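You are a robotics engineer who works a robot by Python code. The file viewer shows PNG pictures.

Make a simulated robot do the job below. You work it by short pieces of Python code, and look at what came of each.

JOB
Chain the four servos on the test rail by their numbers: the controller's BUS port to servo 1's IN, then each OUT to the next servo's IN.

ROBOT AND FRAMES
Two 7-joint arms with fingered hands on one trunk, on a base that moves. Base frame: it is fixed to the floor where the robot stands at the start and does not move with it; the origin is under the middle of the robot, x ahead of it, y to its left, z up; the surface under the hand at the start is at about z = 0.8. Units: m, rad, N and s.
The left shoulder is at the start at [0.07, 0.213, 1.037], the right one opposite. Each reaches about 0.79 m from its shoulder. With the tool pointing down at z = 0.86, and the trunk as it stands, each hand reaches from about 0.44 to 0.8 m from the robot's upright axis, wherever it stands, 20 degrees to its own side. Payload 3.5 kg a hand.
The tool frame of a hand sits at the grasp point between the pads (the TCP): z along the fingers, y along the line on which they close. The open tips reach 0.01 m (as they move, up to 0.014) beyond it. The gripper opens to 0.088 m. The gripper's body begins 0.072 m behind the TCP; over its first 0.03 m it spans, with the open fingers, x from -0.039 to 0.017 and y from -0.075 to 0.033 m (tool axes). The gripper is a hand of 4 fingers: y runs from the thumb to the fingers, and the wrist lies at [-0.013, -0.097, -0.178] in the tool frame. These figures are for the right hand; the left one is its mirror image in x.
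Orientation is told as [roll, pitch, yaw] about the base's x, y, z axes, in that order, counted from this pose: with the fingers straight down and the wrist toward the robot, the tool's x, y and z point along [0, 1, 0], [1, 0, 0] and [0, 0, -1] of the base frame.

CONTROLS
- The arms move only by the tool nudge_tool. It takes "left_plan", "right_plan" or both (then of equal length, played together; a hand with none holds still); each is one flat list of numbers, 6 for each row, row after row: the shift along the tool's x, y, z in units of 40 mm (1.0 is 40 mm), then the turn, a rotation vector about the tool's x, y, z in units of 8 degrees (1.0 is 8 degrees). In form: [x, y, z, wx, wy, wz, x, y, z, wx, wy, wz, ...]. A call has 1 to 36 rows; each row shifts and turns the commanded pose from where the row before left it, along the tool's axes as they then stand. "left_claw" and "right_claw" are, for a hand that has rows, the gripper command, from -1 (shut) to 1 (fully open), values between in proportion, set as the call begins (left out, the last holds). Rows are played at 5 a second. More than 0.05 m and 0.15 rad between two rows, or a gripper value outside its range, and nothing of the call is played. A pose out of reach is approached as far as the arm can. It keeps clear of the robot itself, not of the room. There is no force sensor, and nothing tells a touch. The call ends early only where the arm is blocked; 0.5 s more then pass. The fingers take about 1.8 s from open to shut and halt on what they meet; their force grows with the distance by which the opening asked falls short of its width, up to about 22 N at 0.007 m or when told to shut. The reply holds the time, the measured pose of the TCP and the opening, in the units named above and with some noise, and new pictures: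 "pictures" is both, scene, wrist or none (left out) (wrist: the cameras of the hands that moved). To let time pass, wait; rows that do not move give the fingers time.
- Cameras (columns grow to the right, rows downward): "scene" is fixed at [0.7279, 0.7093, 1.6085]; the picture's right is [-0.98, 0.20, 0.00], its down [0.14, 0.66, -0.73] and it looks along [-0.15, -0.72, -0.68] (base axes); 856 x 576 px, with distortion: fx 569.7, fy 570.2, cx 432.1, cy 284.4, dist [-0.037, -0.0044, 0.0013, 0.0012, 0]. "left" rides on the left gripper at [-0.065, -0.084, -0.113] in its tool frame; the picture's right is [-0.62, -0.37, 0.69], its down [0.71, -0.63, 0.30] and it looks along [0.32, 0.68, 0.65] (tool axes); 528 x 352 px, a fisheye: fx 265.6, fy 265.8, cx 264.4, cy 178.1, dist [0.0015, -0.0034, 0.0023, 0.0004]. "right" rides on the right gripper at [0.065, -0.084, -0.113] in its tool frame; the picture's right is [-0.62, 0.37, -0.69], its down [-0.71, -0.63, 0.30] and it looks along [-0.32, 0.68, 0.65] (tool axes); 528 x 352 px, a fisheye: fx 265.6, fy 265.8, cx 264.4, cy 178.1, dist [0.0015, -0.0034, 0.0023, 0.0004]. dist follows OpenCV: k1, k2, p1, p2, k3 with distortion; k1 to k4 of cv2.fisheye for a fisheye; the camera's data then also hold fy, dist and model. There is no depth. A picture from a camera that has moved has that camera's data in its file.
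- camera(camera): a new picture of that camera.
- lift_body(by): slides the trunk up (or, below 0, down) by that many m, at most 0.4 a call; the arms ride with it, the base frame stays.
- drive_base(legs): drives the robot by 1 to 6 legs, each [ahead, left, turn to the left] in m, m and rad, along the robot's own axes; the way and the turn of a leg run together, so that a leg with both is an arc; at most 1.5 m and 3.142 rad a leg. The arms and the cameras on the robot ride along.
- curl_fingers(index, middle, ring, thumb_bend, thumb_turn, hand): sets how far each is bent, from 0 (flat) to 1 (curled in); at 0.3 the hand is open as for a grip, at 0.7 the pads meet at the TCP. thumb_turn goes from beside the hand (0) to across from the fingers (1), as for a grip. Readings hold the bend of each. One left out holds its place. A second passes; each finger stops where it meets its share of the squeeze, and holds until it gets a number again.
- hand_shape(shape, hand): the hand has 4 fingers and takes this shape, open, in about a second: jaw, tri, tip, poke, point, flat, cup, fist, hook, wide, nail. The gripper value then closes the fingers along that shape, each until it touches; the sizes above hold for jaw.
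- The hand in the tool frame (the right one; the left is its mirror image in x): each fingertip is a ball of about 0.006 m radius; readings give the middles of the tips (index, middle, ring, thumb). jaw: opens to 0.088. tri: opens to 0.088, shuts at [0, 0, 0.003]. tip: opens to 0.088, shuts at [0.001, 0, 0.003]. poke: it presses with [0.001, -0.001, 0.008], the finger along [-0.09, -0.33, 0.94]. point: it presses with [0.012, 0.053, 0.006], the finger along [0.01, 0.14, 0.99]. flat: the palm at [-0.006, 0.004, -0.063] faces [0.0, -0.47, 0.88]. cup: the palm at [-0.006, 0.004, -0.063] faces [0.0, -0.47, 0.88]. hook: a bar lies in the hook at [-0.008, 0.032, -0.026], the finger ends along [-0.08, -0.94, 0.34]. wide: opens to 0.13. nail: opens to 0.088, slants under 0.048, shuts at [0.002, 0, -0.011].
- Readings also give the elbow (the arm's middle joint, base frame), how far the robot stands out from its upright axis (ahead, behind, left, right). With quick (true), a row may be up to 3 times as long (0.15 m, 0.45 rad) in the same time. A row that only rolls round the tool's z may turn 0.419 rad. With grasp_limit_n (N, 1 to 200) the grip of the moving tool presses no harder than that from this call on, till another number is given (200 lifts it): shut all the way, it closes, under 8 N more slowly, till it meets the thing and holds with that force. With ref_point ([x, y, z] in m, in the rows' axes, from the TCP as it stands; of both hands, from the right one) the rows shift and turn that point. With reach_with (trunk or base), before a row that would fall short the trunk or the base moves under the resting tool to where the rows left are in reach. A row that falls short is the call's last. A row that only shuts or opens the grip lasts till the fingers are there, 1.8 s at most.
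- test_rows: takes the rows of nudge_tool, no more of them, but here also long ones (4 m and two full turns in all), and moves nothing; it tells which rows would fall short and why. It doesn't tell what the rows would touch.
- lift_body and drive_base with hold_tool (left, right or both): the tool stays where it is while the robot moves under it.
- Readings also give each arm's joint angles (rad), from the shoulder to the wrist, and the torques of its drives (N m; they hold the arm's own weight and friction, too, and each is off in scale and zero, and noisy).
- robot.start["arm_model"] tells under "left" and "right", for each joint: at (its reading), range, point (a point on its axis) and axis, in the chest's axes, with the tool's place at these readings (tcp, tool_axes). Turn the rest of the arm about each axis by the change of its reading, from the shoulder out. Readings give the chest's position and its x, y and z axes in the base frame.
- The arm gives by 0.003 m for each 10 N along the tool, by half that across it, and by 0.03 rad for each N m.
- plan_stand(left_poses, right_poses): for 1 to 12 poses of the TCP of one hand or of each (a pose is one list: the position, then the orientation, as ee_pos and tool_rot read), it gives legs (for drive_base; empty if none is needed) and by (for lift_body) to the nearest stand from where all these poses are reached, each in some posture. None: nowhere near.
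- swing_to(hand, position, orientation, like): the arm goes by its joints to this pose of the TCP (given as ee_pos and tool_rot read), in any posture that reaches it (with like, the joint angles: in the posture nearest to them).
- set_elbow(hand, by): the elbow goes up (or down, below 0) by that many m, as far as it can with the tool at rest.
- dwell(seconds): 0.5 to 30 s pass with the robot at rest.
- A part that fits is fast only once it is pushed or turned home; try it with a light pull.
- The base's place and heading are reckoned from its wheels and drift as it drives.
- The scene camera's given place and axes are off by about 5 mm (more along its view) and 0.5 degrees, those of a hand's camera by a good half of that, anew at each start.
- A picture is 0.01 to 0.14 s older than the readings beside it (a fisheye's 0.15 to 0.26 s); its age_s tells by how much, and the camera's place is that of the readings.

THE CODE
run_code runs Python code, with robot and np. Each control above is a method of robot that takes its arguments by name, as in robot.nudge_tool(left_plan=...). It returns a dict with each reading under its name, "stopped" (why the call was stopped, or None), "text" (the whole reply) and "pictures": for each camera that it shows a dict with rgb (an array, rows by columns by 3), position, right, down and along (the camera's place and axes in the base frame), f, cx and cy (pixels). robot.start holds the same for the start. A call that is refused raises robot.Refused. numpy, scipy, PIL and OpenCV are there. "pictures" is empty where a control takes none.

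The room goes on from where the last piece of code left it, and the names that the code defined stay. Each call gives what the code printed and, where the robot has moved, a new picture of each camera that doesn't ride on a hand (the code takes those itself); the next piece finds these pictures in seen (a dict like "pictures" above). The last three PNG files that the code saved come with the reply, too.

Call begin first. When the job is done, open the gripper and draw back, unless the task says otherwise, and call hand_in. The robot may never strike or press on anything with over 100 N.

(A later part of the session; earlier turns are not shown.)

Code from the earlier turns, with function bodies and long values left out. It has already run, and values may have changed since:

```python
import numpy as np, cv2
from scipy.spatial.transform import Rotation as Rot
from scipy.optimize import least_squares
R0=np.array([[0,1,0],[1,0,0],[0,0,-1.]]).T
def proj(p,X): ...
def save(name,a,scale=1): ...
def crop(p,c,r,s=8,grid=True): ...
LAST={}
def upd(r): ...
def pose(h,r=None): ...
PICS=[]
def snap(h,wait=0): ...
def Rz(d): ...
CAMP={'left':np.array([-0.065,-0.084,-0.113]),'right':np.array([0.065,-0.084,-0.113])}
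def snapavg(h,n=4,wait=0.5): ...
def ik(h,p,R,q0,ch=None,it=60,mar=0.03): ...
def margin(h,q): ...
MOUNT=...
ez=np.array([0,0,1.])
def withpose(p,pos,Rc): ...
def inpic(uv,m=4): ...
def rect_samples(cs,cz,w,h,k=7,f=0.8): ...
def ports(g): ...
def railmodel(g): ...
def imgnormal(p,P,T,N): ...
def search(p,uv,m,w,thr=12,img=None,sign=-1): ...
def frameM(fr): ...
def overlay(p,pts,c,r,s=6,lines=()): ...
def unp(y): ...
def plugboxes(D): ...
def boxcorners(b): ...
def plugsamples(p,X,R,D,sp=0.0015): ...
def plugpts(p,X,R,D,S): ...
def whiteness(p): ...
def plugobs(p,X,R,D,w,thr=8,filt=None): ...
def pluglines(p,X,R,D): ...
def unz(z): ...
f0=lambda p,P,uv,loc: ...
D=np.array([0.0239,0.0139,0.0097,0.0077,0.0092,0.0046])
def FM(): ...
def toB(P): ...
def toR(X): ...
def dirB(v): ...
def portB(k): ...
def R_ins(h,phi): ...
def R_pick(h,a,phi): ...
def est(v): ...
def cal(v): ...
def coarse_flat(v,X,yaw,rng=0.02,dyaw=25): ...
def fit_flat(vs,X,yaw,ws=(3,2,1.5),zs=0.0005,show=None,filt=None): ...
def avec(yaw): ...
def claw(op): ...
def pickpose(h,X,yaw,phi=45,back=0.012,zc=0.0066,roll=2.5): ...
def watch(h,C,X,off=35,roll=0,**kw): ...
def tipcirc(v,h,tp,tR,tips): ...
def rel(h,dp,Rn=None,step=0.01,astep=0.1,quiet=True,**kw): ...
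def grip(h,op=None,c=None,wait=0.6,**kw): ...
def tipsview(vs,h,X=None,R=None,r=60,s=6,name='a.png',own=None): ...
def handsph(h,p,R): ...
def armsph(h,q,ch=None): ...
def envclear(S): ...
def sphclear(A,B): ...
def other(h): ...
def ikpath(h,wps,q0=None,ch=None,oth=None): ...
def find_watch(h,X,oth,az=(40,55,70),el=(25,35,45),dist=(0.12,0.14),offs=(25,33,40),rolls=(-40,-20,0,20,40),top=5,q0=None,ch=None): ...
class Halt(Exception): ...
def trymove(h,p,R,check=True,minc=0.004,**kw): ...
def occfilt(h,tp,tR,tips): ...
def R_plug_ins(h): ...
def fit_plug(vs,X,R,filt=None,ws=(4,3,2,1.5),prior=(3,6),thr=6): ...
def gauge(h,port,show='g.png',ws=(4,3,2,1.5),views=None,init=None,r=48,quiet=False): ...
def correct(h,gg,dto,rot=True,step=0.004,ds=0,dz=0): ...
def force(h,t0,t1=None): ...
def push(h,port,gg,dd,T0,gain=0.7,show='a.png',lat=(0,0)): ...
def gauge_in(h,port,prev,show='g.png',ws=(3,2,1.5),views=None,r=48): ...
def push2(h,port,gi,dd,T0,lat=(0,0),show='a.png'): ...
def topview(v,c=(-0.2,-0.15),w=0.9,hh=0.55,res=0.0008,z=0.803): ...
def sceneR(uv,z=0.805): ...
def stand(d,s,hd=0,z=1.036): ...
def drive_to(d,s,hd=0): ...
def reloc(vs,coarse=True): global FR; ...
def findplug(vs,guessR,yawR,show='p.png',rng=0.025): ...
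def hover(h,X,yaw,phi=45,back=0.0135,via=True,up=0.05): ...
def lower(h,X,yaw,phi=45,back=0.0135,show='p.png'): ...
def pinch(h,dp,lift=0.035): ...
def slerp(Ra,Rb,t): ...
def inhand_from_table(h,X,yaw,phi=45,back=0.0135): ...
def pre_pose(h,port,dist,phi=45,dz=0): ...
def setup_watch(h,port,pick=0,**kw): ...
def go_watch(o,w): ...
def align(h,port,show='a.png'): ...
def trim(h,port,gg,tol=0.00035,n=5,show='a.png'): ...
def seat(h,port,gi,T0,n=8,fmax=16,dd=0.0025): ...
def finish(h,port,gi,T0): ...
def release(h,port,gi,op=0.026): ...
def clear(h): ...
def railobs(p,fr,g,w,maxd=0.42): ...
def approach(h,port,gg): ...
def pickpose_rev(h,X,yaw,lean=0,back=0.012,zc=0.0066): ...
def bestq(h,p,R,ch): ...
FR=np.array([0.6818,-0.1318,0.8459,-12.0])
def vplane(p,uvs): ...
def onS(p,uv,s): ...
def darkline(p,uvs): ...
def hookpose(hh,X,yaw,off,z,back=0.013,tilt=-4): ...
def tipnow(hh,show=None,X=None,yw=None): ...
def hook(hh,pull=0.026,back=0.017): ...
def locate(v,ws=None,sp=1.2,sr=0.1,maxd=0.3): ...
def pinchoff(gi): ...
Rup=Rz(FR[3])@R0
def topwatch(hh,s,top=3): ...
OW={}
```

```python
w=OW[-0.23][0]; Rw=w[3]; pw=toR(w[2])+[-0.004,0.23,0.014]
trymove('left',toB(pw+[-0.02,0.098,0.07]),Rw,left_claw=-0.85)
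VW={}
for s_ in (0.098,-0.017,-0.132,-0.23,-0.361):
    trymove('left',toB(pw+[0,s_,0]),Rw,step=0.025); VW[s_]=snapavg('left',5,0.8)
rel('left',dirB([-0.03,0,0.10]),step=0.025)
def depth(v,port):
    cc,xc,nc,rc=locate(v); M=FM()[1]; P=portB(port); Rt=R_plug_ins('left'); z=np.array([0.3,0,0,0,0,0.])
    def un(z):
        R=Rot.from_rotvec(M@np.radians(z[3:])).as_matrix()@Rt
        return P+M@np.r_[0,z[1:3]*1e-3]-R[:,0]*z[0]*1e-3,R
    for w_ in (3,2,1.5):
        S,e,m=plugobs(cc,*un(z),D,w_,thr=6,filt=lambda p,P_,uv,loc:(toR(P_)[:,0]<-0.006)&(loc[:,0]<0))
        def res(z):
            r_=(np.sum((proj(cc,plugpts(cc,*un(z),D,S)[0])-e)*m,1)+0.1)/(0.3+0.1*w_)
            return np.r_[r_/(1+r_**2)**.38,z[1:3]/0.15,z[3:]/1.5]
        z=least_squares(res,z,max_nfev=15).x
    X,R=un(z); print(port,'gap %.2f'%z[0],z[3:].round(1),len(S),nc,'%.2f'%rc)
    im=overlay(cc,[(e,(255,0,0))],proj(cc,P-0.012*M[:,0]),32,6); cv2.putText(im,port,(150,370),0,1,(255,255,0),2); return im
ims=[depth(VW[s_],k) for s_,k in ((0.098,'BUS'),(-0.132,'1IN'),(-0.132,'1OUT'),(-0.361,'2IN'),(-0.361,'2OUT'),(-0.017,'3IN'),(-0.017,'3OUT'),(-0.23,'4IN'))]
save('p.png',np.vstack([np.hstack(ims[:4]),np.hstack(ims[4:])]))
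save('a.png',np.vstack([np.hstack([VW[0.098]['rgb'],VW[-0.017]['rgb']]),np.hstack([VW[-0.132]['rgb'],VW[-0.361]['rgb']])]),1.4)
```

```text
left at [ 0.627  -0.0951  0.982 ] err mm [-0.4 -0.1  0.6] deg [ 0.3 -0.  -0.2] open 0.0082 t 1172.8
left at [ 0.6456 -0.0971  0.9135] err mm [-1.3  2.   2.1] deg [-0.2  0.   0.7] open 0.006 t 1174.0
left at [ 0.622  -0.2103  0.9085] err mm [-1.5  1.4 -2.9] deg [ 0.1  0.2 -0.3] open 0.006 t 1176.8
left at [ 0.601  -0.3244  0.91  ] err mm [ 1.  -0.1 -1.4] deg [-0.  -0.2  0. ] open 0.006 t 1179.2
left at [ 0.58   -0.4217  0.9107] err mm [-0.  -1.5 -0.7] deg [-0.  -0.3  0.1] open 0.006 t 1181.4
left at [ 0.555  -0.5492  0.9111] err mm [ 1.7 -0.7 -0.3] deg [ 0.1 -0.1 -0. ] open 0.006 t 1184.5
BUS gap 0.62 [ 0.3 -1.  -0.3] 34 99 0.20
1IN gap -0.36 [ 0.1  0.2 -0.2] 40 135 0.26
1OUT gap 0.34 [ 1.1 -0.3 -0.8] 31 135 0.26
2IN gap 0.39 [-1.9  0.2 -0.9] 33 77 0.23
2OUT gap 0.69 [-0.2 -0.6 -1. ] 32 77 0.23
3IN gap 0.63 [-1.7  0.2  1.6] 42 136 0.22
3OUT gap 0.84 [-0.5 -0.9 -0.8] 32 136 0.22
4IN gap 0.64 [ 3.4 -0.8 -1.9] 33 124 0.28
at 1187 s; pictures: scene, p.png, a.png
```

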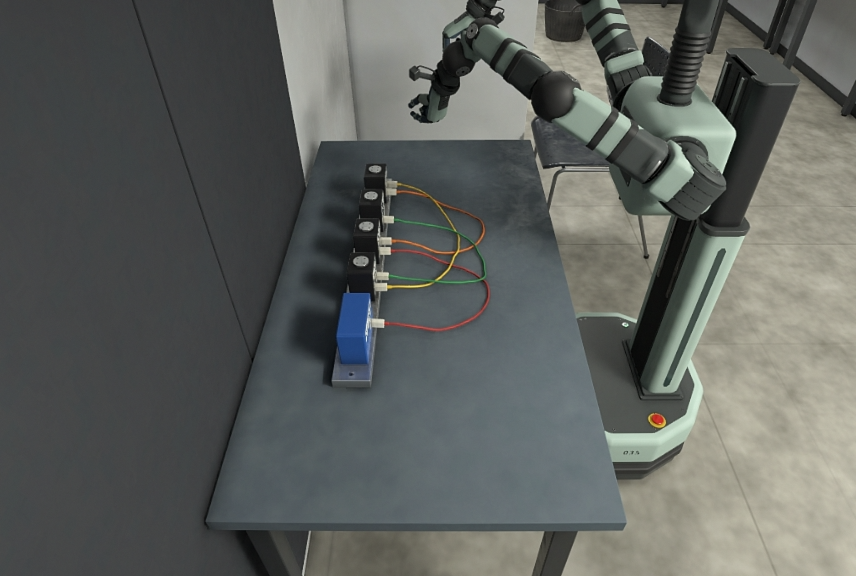

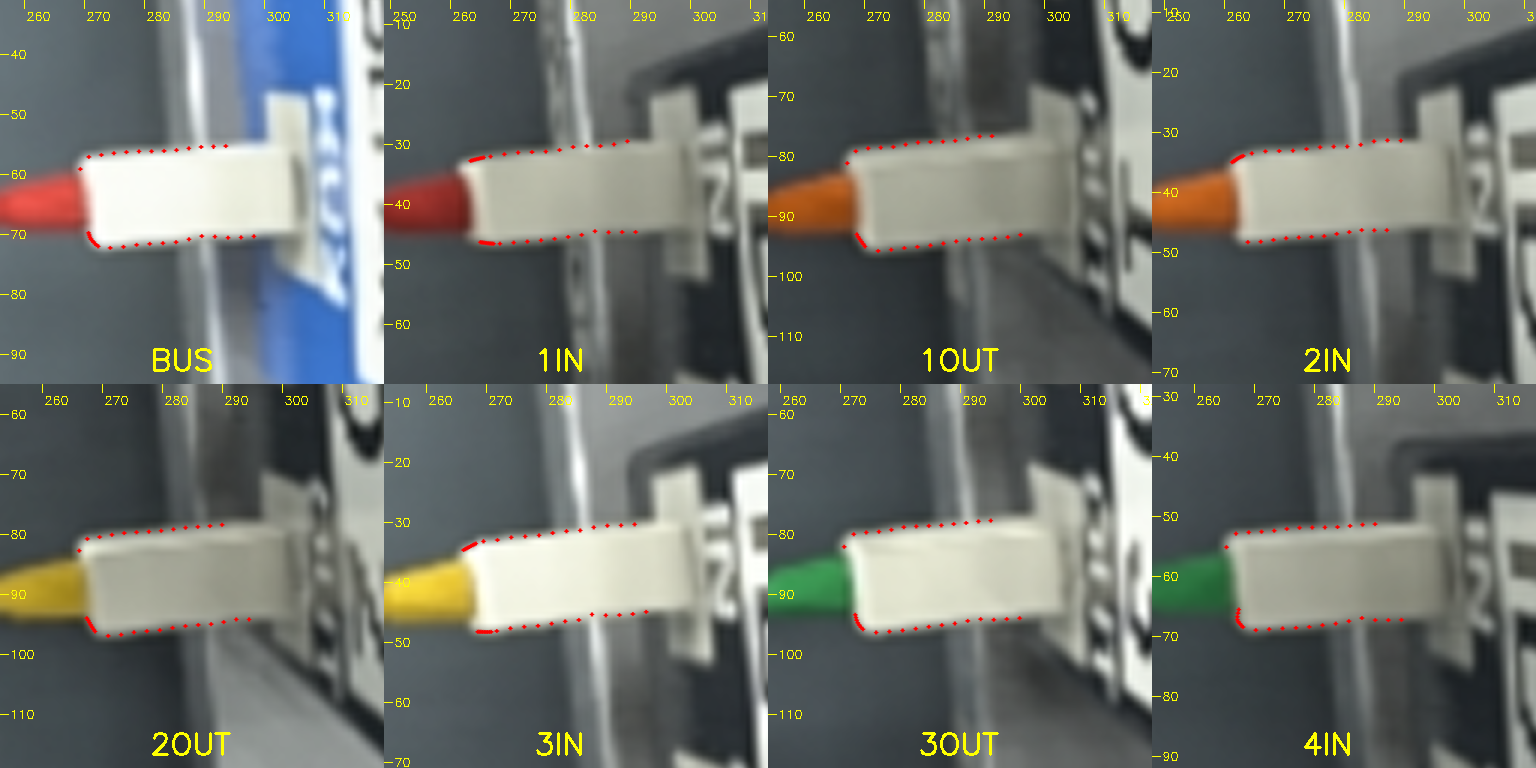

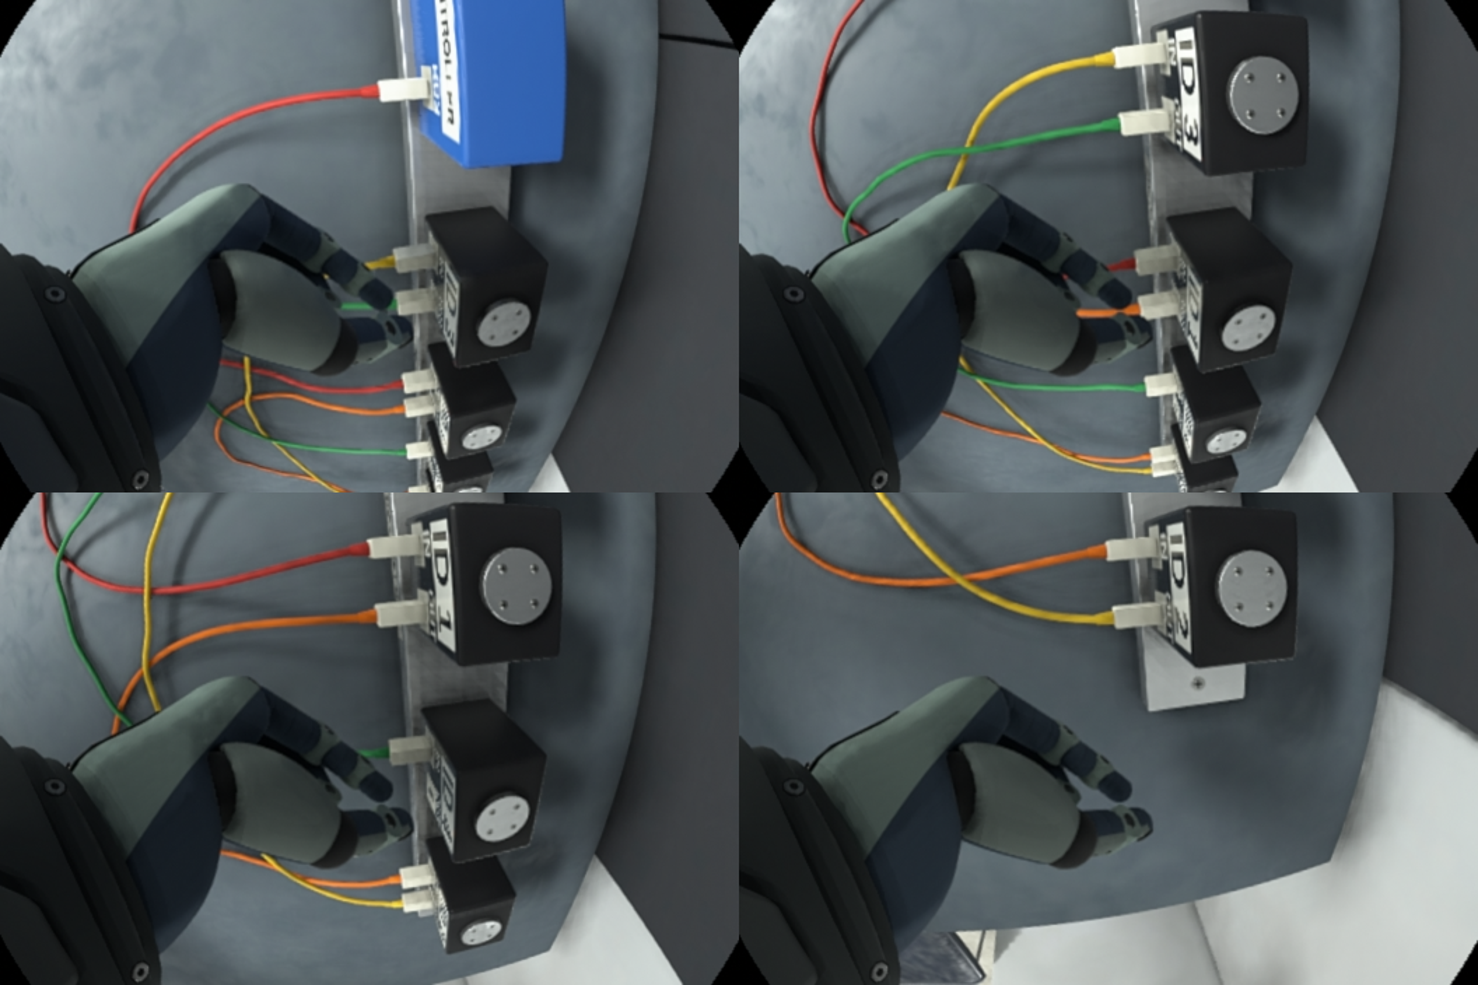

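```python
trymove('left',toB([-0.10,-0.20,1.05]),slerp(pose('left')[1],Rup,0.5))
trymove('left',toB([-0.16,-0.05,1.06]),Rup)
z=[0.0]*6
r=upd(robot.nudge_tool(left_plan=z*2,right_plan=z*2,left_claw=1,right_claw=1))
r=upd(robot.drive_base(legs=[[-0.22,0,0]])); print(r['stopped'])
r=upd(robot.dwell(seconds=3)); print(r['left_opening'],r['right_opening'],toR(r['left_ee_pos']),toR(r['right_ee_pos']))
s2=snap('scene'); save('p.png',crop(s2,(415,265),115,4,grid=False))
```

```text
left at [ 0.5445 -0.3001  1.0491] err mm [ 0.4 -0.5 -0.9] deg [-0.1  0.1  0.2] open 0.006 t 1190.2
left at [ 0.5126 -0.1373  1.0621] err mm [-3.3  3.2  2.1] deg [-0.  -0.1  0.2] open 0.006 t 1193.3
None
0.0818 0.0814 [-0.3892 -0.0468  1.0617] [-0.3984 -0.6189  1.0605]
at 1205 s; pictures: scene, p.png
```

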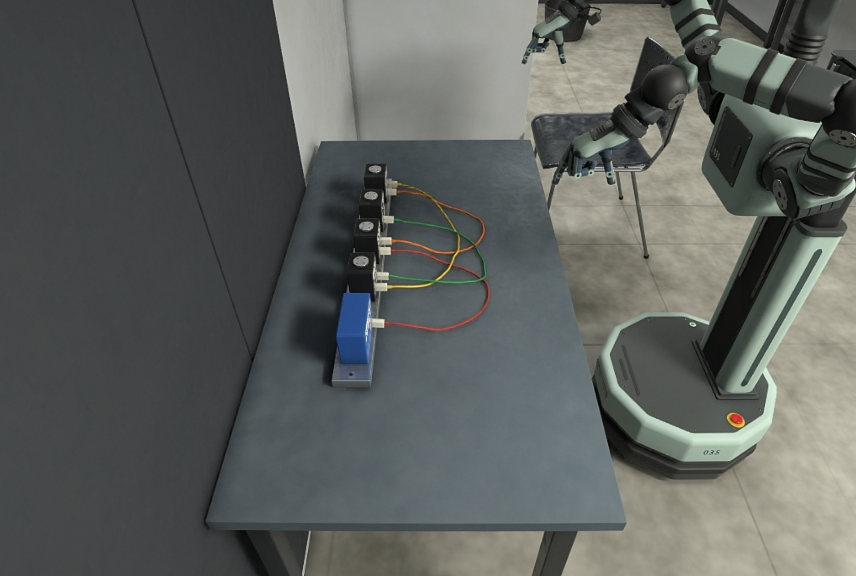

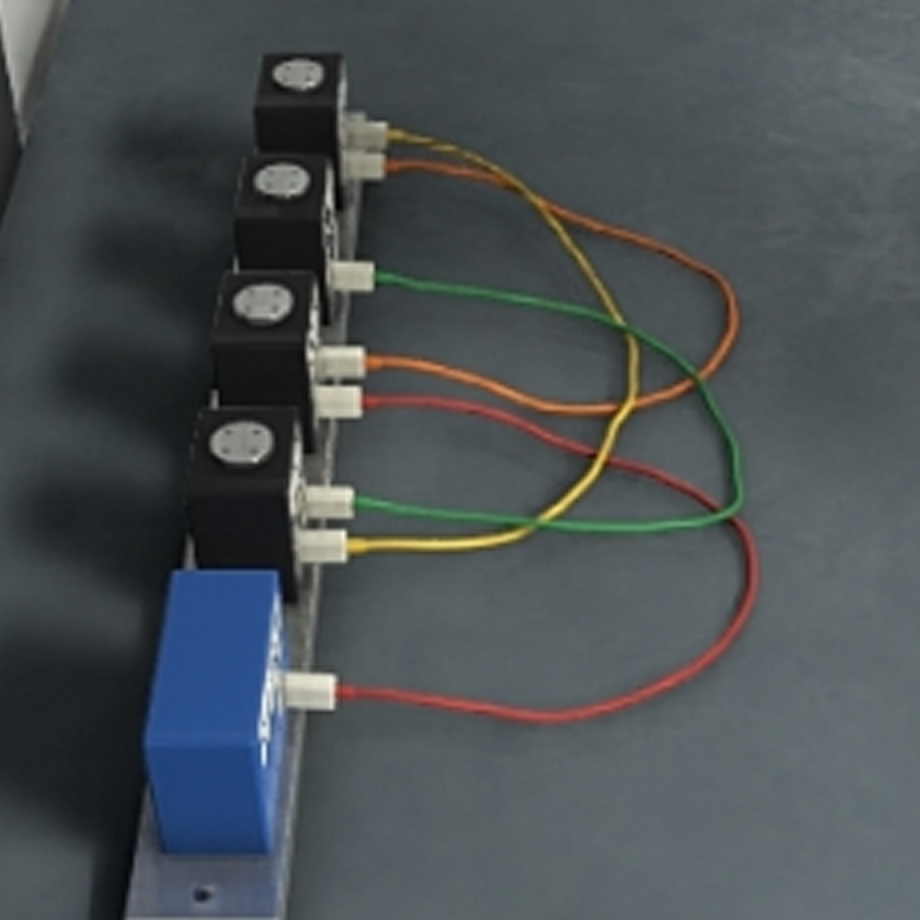

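Request:
hand_in()

```text
Handed in.
```

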